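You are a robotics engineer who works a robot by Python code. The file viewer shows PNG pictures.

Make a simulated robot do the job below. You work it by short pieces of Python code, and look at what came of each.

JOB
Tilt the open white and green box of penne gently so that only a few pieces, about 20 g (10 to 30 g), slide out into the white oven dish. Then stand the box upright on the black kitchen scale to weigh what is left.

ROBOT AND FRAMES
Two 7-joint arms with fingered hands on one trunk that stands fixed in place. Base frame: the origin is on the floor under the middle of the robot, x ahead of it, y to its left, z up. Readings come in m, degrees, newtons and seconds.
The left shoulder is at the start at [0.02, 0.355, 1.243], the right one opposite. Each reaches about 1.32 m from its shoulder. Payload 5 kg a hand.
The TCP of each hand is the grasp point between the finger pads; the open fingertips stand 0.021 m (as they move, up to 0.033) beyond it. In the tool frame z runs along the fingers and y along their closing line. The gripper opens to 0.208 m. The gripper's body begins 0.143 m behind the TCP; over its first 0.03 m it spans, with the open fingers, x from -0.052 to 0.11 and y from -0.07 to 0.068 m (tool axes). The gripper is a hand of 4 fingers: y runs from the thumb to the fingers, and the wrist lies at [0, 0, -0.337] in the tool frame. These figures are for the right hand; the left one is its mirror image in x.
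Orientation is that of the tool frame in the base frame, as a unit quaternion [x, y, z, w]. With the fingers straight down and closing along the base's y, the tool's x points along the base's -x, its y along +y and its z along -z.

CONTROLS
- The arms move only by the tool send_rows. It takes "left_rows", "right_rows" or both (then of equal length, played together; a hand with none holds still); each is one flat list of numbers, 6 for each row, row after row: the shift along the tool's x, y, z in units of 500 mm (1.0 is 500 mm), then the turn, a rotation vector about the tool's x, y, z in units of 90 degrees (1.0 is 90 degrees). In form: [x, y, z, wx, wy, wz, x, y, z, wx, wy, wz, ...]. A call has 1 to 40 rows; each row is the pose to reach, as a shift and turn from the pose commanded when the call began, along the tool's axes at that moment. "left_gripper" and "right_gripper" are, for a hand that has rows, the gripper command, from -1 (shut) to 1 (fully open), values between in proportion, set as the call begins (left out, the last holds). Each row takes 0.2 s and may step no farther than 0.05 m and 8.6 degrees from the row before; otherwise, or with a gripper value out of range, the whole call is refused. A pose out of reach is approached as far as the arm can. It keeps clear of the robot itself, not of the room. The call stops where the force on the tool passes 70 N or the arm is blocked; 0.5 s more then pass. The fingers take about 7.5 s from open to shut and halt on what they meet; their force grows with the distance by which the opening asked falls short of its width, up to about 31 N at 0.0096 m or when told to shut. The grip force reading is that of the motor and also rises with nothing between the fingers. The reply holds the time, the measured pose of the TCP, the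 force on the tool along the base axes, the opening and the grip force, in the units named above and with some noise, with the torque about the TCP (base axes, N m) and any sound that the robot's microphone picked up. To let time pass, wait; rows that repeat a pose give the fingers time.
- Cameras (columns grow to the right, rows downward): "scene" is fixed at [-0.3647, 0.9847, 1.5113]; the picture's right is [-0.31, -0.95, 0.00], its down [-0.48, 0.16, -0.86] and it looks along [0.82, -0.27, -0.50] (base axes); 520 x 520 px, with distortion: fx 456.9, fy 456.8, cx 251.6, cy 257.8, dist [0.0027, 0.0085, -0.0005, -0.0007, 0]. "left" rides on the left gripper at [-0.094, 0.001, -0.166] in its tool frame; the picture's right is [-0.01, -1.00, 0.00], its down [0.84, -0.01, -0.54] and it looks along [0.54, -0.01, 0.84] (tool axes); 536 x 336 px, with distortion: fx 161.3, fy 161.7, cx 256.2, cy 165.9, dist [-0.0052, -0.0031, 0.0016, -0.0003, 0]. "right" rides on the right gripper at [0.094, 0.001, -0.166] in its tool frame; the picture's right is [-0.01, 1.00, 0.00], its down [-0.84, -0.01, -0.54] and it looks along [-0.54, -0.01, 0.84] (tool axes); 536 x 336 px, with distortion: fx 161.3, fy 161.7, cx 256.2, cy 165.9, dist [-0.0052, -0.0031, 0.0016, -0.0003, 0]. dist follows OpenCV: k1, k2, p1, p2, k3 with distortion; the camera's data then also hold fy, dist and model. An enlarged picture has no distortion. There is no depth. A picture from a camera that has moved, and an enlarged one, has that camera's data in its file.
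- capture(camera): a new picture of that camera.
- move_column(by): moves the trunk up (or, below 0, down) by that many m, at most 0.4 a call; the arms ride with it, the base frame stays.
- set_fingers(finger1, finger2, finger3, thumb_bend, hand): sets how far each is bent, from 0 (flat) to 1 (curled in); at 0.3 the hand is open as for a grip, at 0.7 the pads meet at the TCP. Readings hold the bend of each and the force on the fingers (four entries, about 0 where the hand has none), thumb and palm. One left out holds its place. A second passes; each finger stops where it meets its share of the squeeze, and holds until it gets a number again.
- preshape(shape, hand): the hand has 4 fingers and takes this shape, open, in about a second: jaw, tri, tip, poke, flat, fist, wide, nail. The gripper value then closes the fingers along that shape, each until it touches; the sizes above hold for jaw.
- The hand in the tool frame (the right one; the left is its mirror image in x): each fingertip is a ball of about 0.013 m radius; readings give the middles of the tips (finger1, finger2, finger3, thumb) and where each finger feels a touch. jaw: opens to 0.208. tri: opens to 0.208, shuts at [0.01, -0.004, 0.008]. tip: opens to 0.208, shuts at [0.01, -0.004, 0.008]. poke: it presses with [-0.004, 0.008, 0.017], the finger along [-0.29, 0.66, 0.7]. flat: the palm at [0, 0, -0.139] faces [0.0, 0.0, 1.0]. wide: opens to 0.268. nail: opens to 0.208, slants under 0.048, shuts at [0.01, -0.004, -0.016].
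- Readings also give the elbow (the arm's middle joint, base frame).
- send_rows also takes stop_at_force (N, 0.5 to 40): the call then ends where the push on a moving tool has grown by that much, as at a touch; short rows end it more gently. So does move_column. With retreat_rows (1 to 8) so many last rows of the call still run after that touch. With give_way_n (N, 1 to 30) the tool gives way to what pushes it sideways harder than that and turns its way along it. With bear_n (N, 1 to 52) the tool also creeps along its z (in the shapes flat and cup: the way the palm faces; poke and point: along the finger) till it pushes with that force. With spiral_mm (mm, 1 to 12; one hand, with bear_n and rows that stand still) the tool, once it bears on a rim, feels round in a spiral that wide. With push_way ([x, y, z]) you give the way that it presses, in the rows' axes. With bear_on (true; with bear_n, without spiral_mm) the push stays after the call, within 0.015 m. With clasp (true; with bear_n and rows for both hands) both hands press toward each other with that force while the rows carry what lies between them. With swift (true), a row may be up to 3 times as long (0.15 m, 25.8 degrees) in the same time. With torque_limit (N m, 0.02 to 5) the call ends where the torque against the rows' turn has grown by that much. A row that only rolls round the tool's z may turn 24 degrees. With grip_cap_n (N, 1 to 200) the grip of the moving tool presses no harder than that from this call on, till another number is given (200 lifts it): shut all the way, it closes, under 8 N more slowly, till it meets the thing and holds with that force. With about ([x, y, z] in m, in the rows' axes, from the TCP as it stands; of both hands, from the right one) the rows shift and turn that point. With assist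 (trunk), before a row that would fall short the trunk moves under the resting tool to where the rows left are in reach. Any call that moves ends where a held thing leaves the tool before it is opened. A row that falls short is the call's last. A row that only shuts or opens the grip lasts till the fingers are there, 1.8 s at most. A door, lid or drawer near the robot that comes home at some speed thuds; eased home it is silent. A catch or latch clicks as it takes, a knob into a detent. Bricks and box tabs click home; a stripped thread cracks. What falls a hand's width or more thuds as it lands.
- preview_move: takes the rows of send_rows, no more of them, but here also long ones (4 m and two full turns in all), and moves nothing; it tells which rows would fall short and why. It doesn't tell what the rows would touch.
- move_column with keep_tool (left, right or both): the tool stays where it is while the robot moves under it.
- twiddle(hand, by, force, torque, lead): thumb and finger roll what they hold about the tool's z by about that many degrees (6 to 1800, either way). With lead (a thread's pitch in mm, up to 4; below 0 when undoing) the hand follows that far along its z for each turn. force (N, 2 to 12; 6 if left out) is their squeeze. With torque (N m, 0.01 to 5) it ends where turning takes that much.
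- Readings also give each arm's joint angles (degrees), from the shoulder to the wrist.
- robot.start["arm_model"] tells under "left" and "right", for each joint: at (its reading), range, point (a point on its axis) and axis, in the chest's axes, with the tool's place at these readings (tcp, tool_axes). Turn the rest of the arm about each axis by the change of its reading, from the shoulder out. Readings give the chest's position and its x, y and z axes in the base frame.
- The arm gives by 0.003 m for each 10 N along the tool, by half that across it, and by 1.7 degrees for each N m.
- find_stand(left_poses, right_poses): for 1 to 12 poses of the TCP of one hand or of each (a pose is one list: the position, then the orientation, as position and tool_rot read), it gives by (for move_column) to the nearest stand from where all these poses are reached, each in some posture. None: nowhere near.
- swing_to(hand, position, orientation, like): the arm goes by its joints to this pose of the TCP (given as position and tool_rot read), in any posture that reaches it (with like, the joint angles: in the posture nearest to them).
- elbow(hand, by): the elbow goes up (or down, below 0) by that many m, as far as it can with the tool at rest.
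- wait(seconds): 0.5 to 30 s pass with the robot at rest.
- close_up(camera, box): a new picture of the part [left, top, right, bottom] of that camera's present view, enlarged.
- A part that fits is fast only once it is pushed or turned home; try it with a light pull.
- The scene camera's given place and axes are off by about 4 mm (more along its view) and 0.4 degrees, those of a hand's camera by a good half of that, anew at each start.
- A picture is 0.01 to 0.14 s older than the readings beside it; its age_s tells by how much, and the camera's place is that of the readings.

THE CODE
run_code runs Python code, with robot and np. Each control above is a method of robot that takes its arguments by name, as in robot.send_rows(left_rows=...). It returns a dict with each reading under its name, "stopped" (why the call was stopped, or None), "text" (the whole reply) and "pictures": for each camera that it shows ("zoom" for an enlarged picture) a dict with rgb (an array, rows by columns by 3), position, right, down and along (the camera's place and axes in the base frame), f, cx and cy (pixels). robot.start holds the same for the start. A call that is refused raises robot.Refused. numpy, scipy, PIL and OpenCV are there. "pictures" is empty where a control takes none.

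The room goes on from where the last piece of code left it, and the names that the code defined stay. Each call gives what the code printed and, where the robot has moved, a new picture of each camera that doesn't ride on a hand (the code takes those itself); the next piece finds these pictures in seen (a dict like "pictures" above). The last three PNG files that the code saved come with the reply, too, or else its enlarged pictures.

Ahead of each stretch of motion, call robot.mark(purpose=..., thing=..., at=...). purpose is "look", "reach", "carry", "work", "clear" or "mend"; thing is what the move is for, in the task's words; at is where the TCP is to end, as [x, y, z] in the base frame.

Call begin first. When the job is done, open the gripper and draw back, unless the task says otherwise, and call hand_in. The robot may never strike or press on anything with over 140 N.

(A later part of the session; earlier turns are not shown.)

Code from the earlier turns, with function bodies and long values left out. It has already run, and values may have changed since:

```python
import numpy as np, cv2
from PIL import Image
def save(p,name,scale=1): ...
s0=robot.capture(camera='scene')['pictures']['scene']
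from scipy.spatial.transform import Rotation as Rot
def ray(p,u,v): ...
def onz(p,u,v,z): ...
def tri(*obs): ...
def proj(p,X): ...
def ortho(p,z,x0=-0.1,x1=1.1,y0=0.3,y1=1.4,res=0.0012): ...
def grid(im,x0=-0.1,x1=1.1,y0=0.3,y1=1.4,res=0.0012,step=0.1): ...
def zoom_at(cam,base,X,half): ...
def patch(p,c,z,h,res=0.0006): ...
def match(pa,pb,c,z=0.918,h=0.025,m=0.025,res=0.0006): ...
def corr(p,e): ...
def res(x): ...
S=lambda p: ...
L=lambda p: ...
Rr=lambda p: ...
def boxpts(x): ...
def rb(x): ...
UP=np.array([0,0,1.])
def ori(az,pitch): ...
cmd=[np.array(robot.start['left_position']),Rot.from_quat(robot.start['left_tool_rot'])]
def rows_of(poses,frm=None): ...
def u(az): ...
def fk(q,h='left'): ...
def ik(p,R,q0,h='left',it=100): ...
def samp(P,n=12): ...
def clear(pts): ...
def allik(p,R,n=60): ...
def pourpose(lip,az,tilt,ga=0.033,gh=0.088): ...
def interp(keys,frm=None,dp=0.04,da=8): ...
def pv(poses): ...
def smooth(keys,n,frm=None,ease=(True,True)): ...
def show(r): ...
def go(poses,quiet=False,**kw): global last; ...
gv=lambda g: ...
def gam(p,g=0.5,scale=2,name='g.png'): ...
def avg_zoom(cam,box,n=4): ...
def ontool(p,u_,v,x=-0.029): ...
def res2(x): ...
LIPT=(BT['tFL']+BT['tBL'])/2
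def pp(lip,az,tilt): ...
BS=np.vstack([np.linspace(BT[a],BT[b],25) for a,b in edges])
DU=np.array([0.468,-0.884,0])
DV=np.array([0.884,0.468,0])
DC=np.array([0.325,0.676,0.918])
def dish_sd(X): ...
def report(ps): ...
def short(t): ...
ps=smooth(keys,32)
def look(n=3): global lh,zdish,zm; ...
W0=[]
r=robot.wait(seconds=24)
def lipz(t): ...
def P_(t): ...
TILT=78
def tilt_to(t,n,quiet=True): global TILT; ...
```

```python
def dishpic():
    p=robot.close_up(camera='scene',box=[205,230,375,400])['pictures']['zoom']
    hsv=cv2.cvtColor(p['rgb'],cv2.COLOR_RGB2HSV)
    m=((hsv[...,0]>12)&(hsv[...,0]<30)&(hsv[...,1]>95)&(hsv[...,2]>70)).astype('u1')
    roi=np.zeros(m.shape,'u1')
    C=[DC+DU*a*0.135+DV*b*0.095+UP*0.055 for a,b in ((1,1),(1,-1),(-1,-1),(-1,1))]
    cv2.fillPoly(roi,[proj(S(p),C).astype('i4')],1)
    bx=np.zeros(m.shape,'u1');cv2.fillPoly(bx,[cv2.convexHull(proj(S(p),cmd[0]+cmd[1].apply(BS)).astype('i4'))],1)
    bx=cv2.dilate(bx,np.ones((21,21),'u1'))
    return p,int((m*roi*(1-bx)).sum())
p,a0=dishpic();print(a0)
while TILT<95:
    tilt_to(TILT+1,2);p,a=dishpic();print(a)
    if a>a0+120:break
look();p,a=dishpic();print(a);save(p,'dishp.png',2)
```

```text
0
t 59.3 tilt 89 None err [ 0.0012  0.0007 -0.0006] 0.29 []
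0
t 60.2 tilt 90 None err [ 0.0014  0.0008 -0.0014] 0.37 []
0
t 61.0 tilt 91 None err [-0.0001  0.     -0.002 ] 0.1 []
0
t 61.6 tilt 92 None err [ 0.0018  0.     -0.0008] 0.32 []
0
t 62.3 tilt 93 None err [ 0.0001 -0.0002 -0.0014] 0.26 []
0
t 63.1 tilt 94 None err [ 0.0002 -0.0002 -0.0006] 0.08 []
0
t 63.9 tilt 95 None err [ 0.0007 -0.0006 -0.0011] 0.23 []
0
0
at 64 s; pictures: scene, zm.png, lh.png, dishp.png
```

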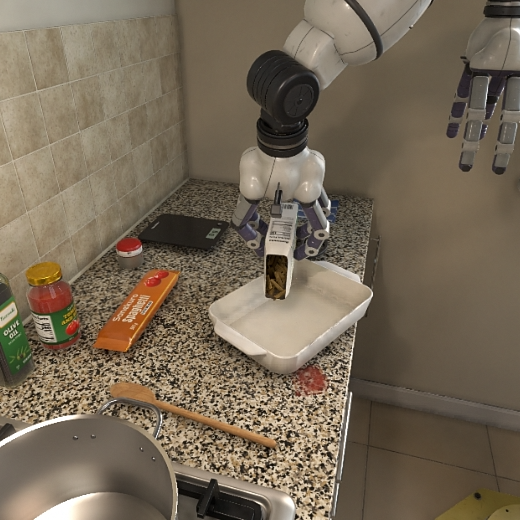

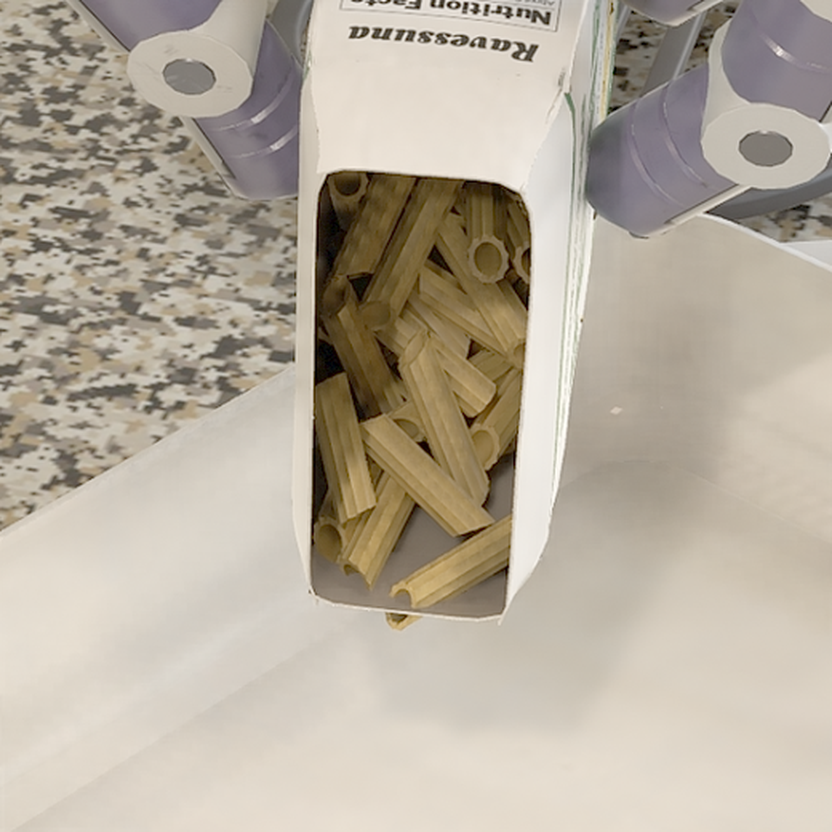

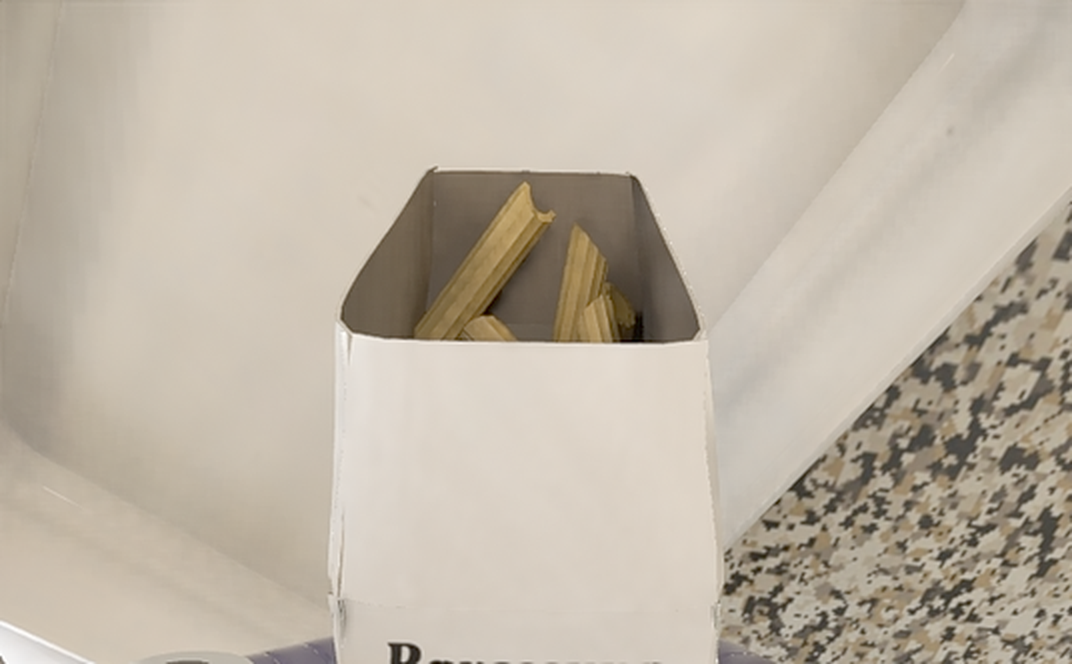

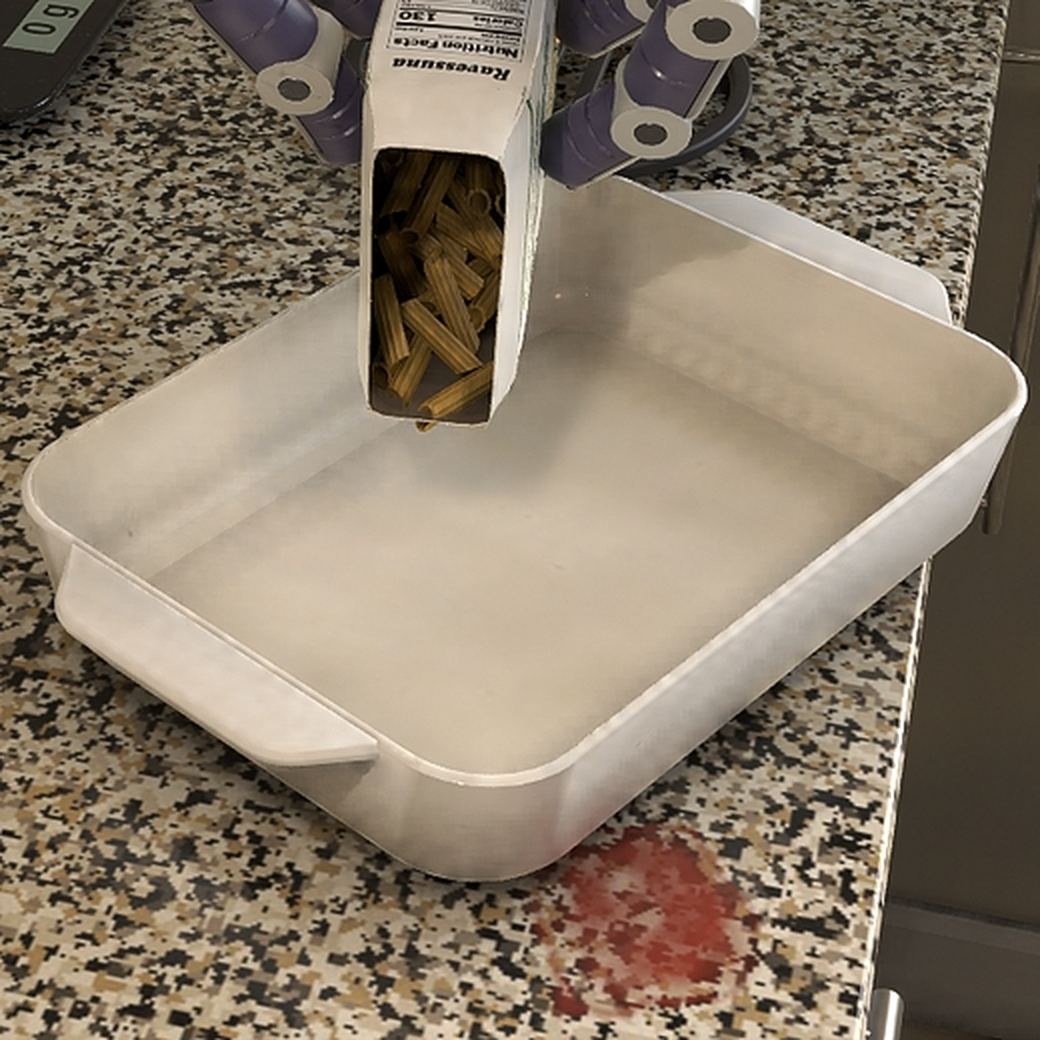

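```python
def shake(d,n=2):
    p,R=P_(TILT);ax=u(153)
    ps=[]
    for i in range(n): ps+=[(p+ax*d,R),(p-ax*d,R)]
    ps+=[(p,R)]
    r=go(ps,quiet=True)
    print('t',r['time'],r['stopped'],'err',np.array(r['left_position'])-p,[l for l in r['text'].split('\n') if 'sound' in l or 'hear' in l or 'short' in l])
shake(0.005,2)
look();p,a=dishpic();print(a);save(p,'dishp.png',1.5)
```

```text
t 65.4 None err [ 0.001  -0.001  -0.0015] []
0
at 66 s; pictures: scene, zm.png, lh.png, dishp.png
```

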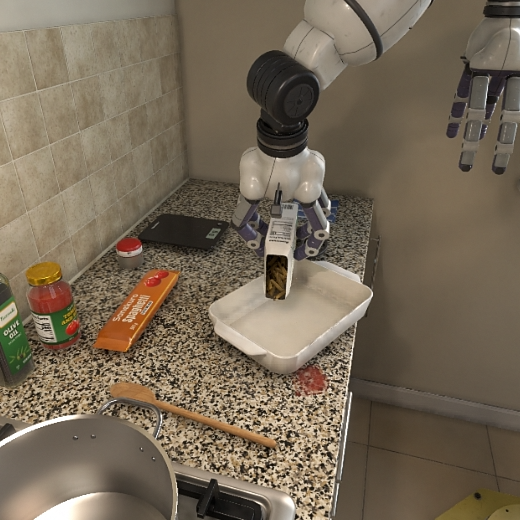

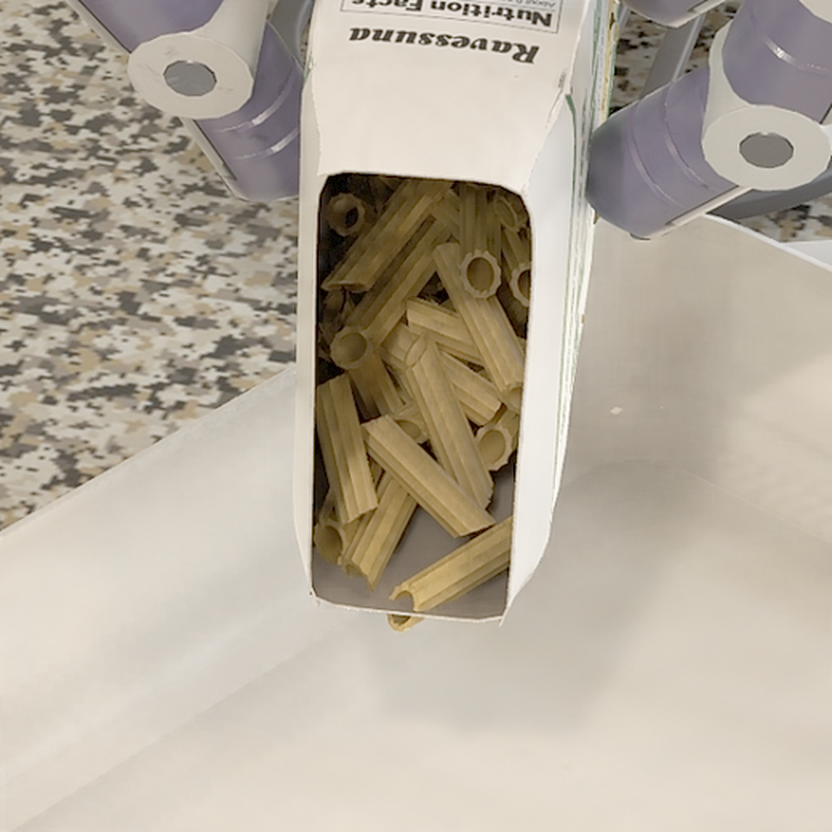

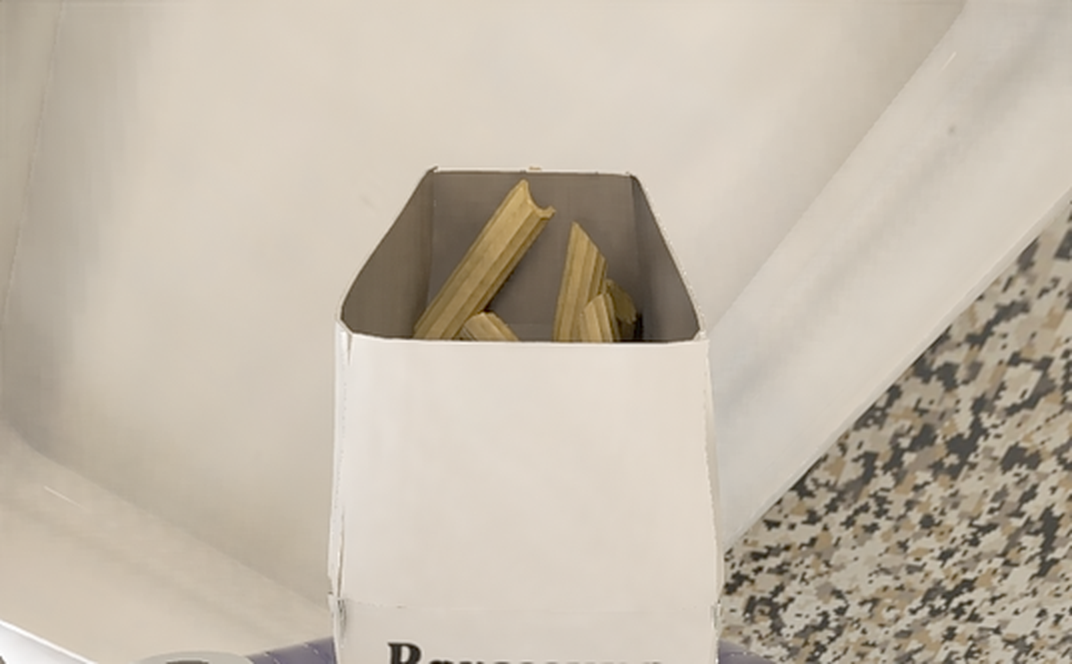

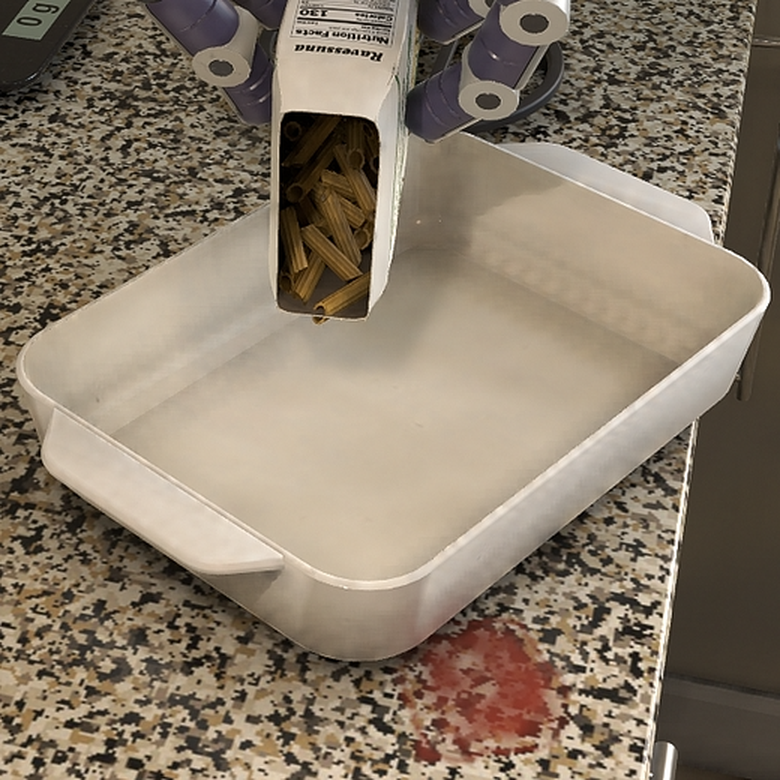

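```python
shake(0.009,2)
def view():
    look(2);p,a=dishpic();print(a)
    A1=np.array(Image.open('zm.png').resize((620,620)));A2=np.array(Image.fromarray(p['rgb']).resize((620,620),Image.LANCZOS));A3=np.array(Image.open('lh.png').resize((1240,768)))[:480]
    import os
    os.remove('zm.png');os.remove('lh.png')
    Image.fromarray(np.vstack([np.hstack([A1,A2]),A3])).save('view.png')
view()
```

```text
t 67.7 None err [-0.0012  0.0008  0.0002] []
0
at 68 s; pictures: scene, view.png
```

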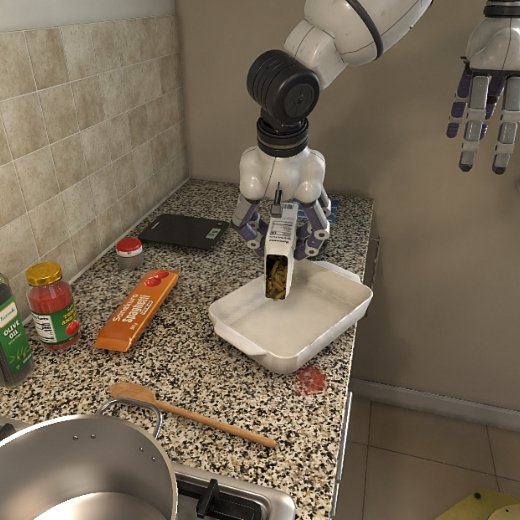

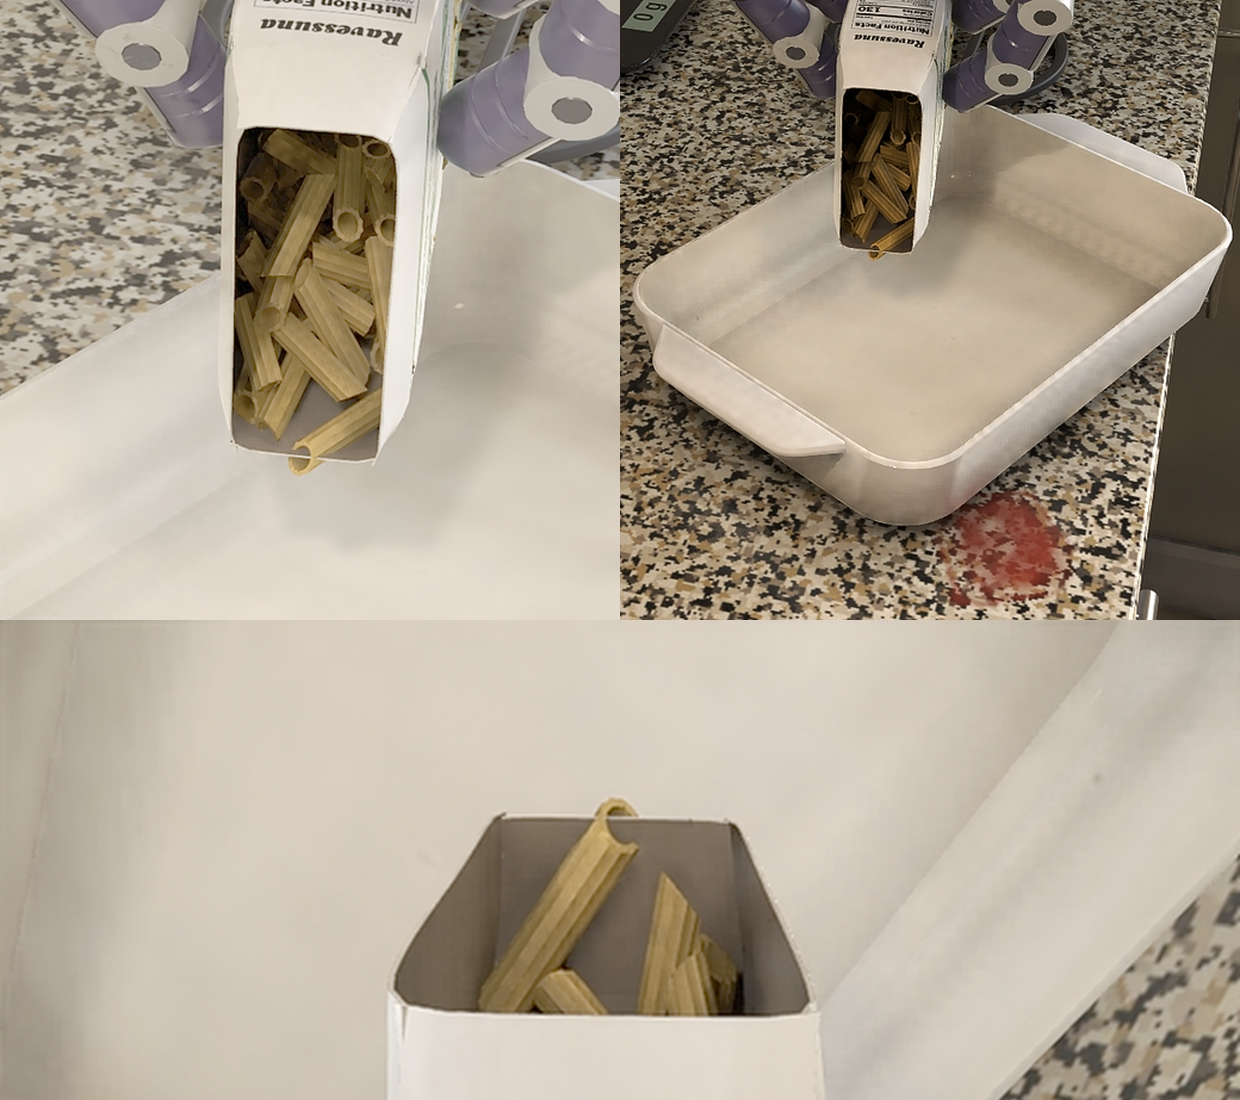

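```python
def shake(d,n=2,to=None):
    global TILT
    to=TILT if to is None else to;ax=u(153);ps=[]
    ts=np.linspace(TILT,to,2*n+1)[1:]
    for i,t in enumerate(ts):
        p,R=P_(t);ps.append((p+ax*d*(1 if i%2==0 else -1),R))
    ps.append(P_(to));TILT=to
    r=go(ps,quiet=True)
    print('t',r['time'],'tilt',to,r['stopped'],'err',np.array(r['left_position'])-ps[-1][0],[l for l in r['text'].split('\n') if 'sound' in l or 'hear' in l or 'short' in l])
shake(0.010,3,98);view()
```

```text
t 69.7 tilt 98 None err [ 0.0005 -0.0015 -0.0013] []
35
at 70 s; pictures: scene, view.png
```

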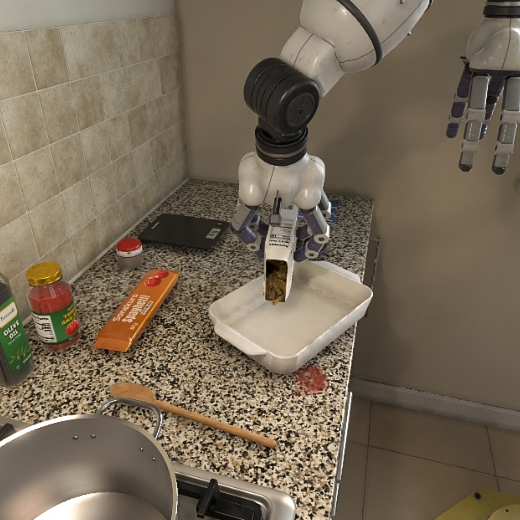

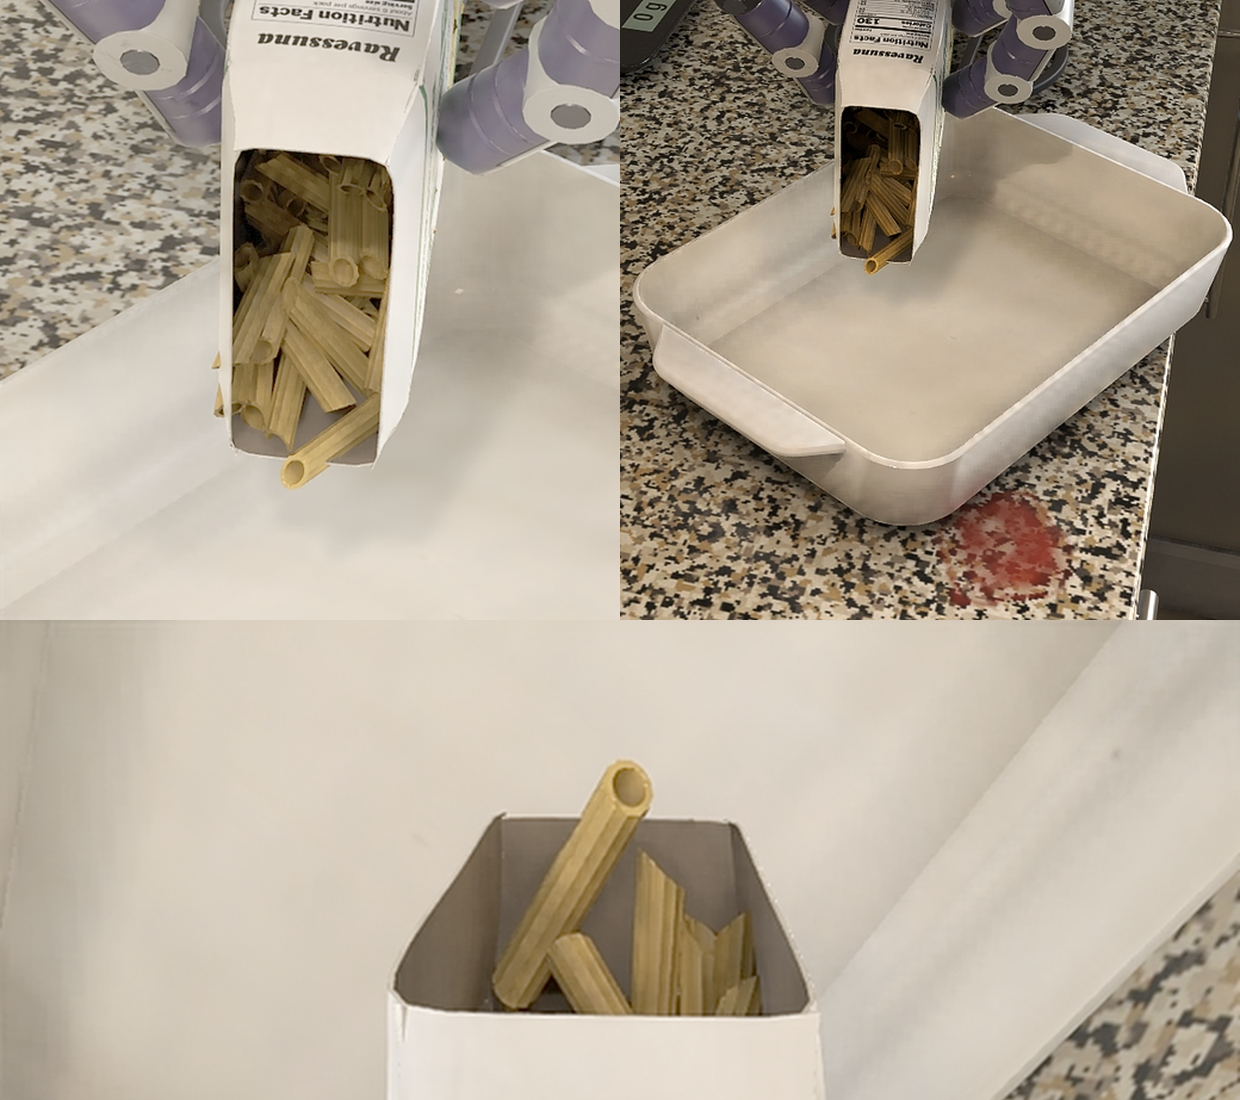

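```python
shake(0.012,3,100);view()
```

```text
t 71.8 tilt 100 None err [-0.0001 -0.0009 -0.0004] []
1086
at 72 s; pictures: scene, view.png
```

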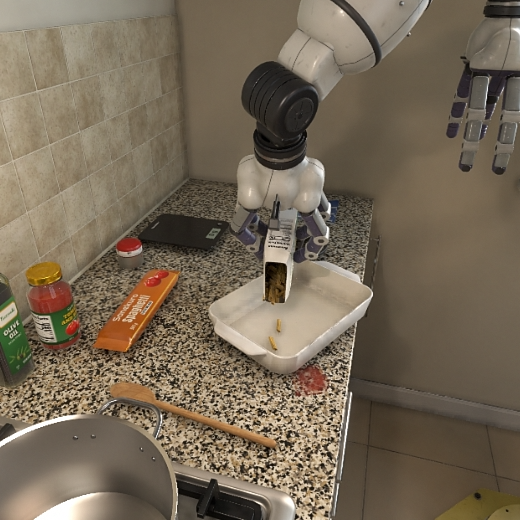

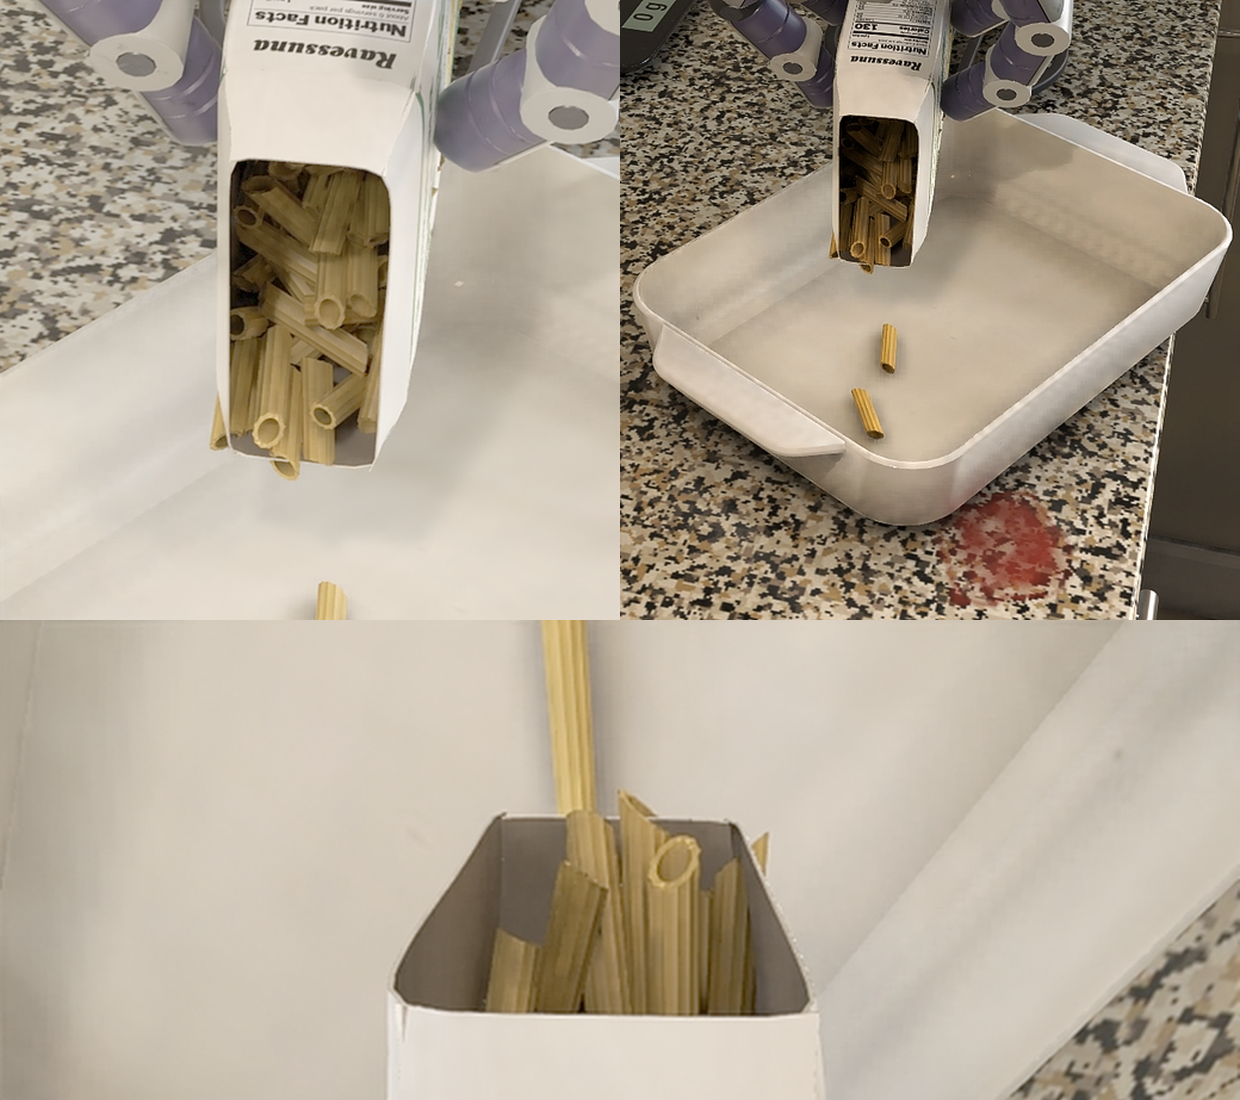

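```python
zp=robot.close_up(camera='scene',box=[245,300,310,365])['pictures']['zoom']
hsv=cv2.cvtColor(zp['rgb'],cv2.COLOR_RGB2HSV)
o=ortho(S(zp),0.922,0.2,0.36,0.66,0.80,0.0002);Image.fromarray(grid(o,0.2,0.36,0.66,0.80,0.0002,0.02)).save('piece.png')
shake(0.012,2);view()
```

```text
t 73.7 tilt 100 None err [-0.0001  0.0001 -0.0026] []
1234
at 74 s; pictures: scene, piece.png, view.png
```

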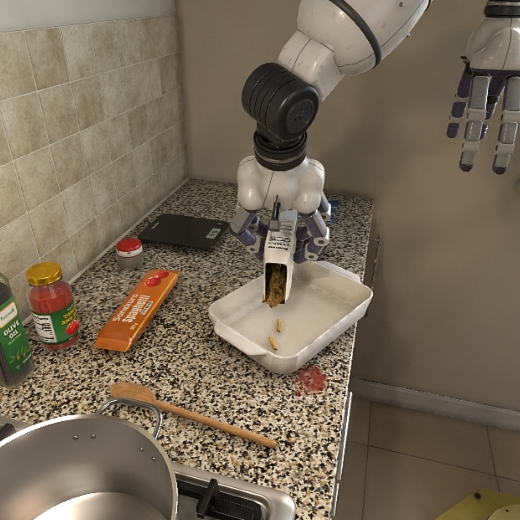

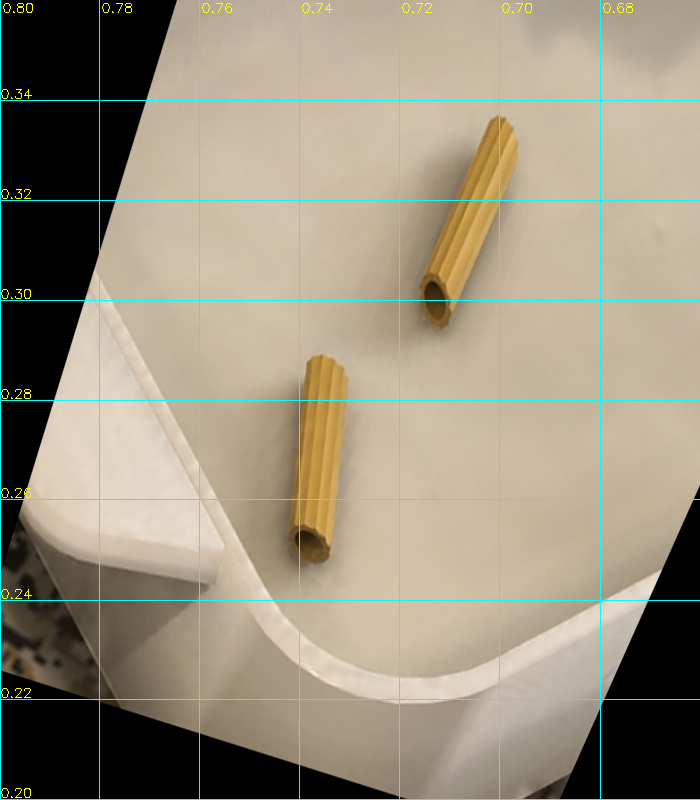

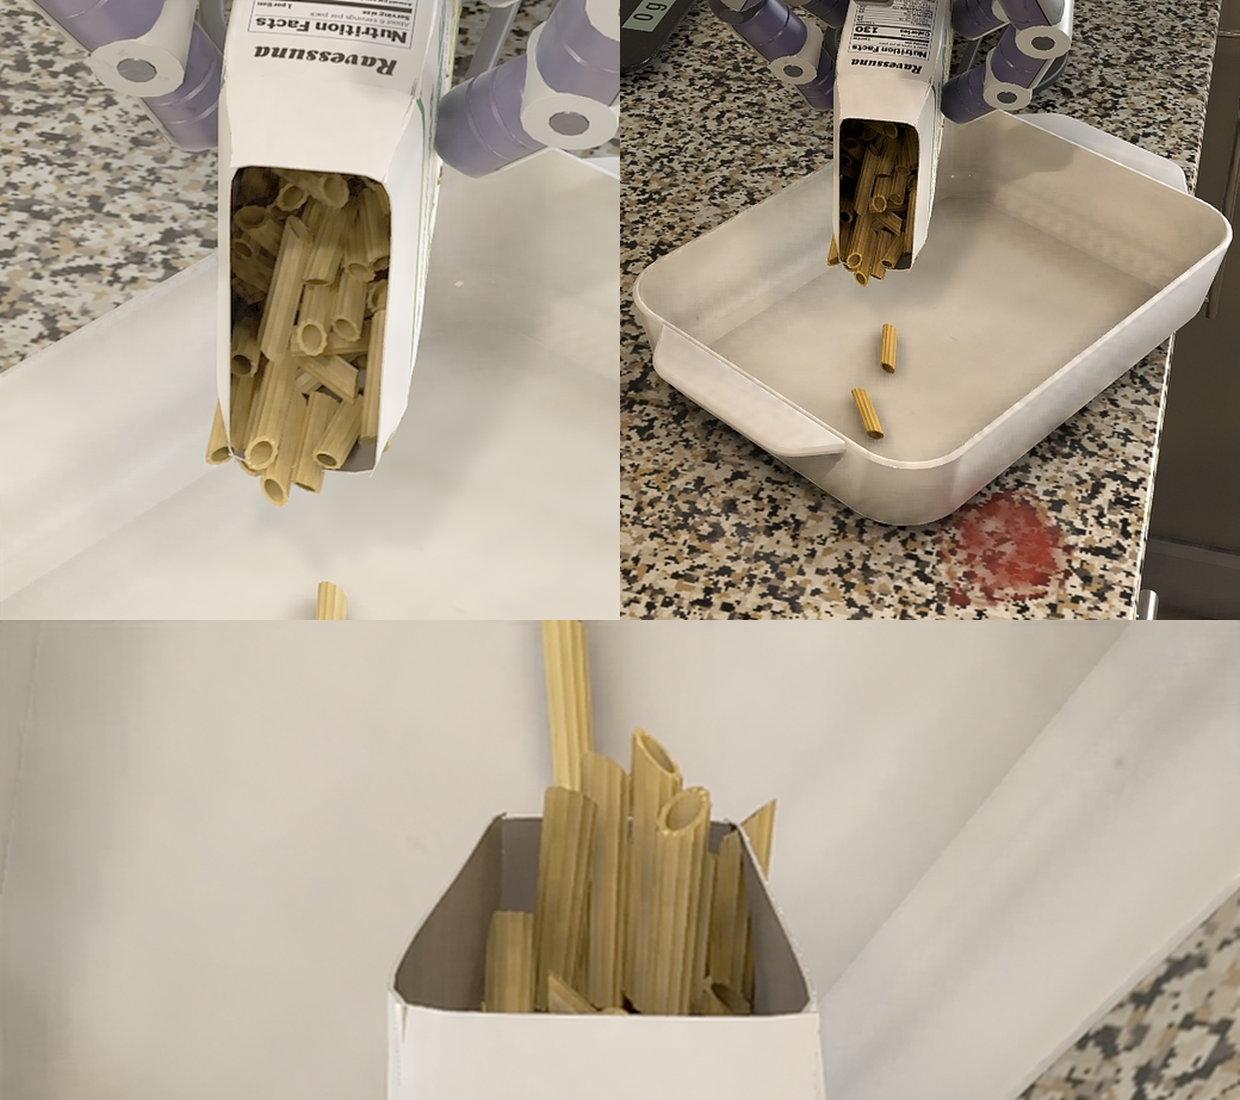

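```python
shake(0.012,2);view()
```

```text
t 75.5 tilt 100 None err [-0.0003  0.0008 -0.0006] []
1394
at 76 s; pictures: scene, view.png
```

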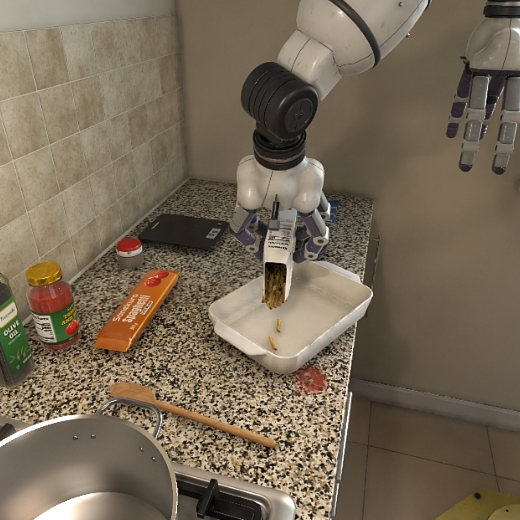

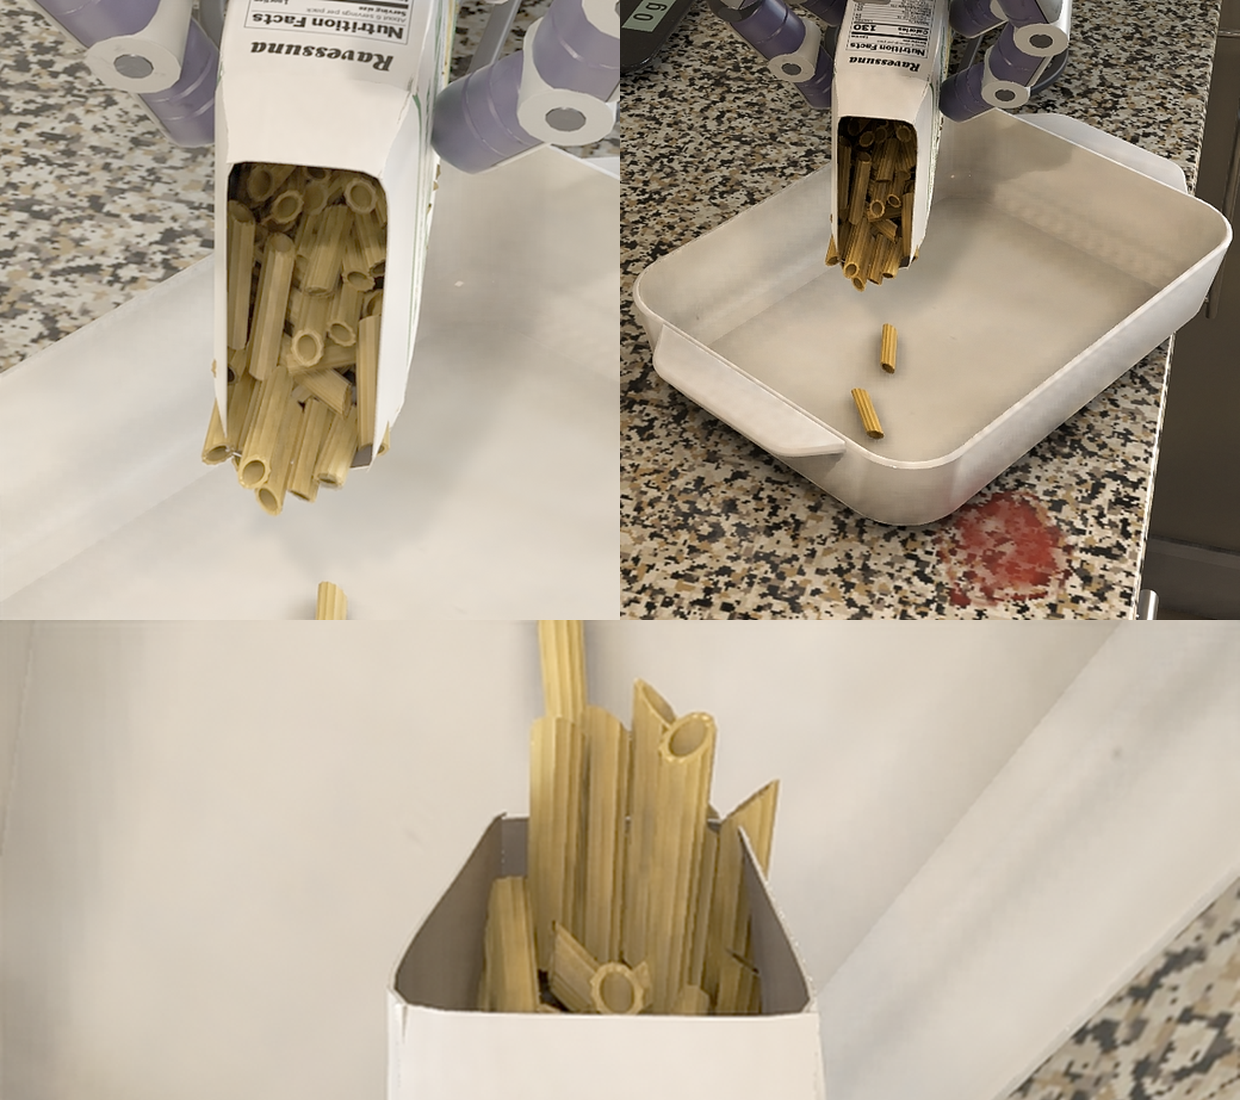

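```python
shake(0.012,2);view()
```

```text
t 77.5 tilt 100 None err [-0.      0.0006 -0.0008] []
1866
at 78 s; pictures: scene, view.png
```

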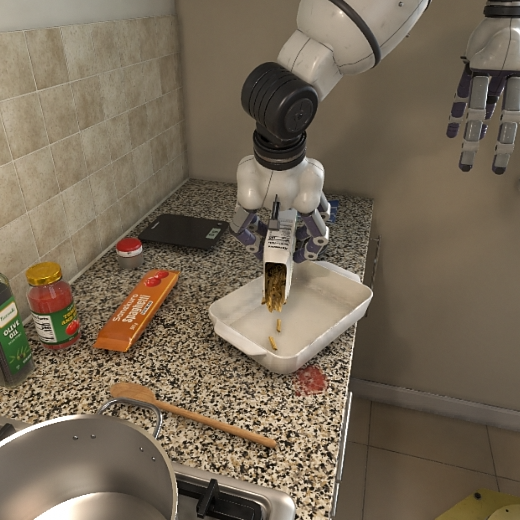

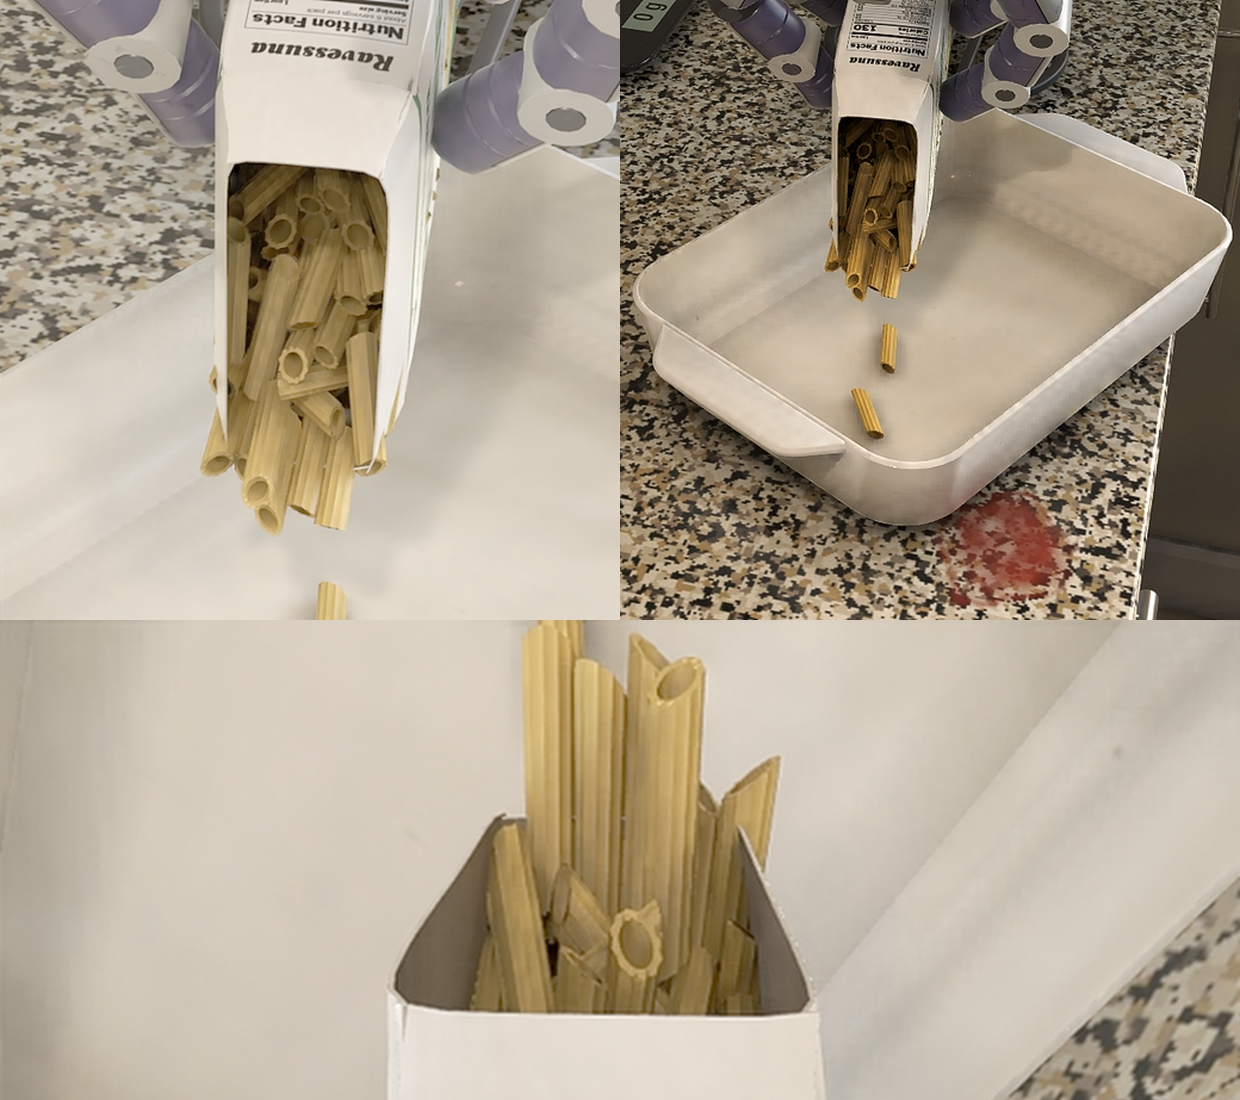

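```python
shake(0.012,2);view()
```

```text
t 79.4 tilt 100 None err [ 0.0009  0.0001 -0.0009] []
3259
at 81 s; pictures: scene, view.png
```

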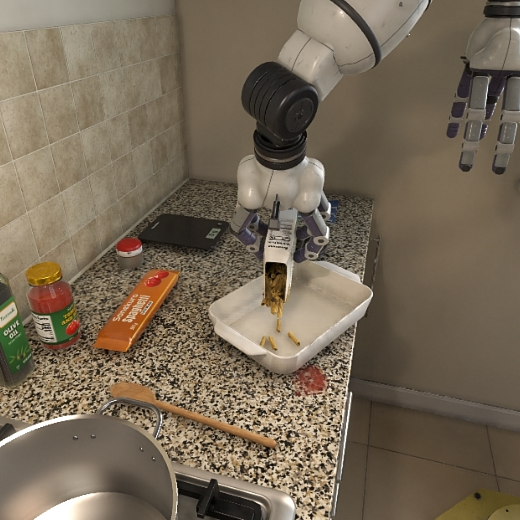

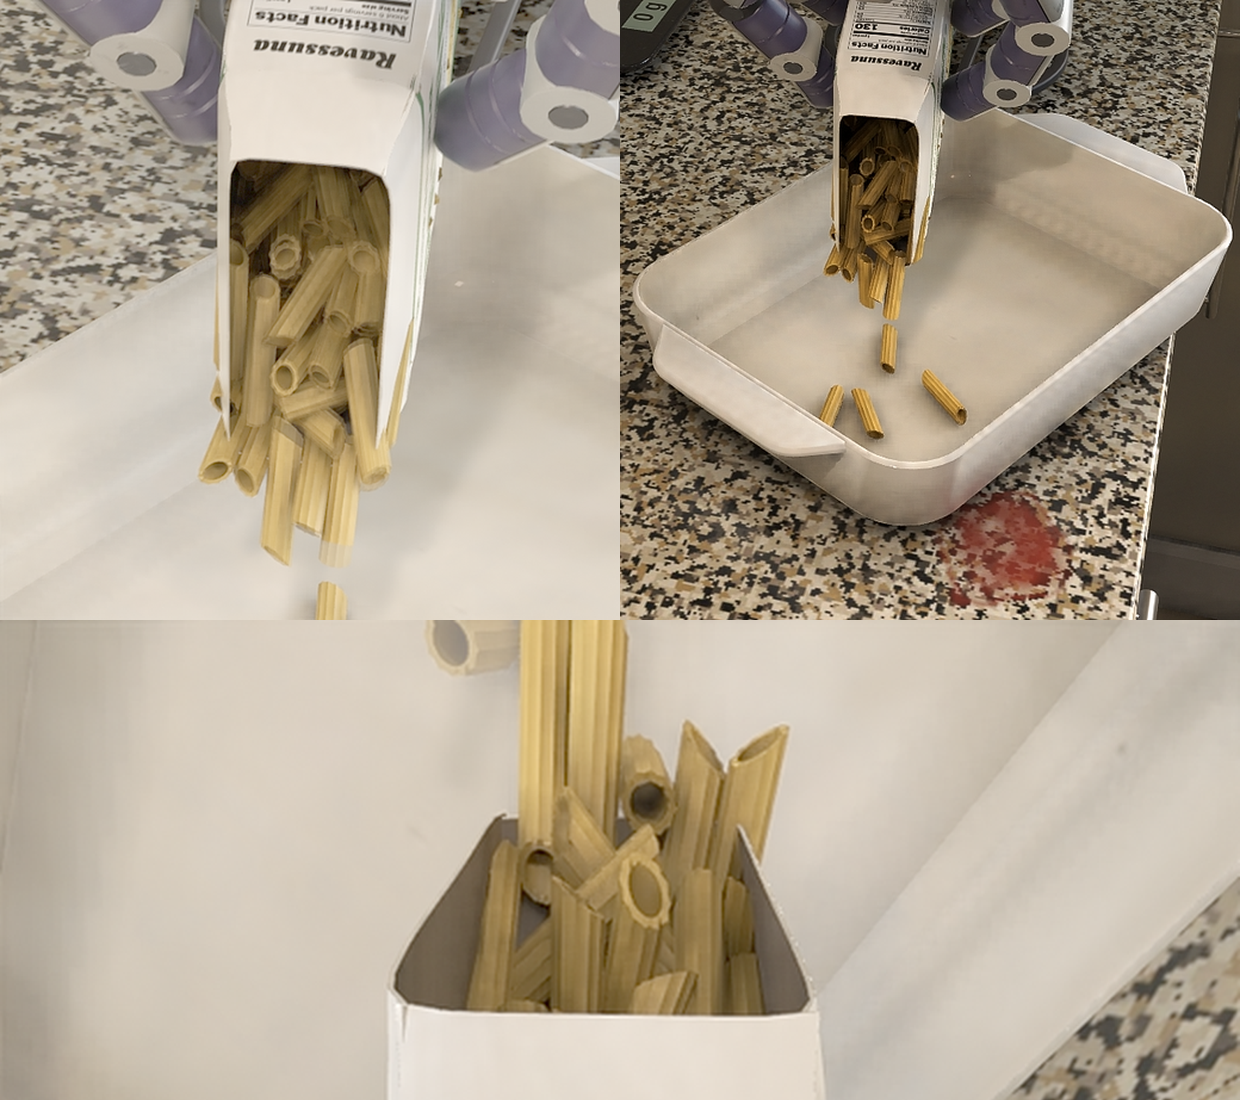

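```python
view()
```

```text
3258
at 81 s; pictures: view.png
```

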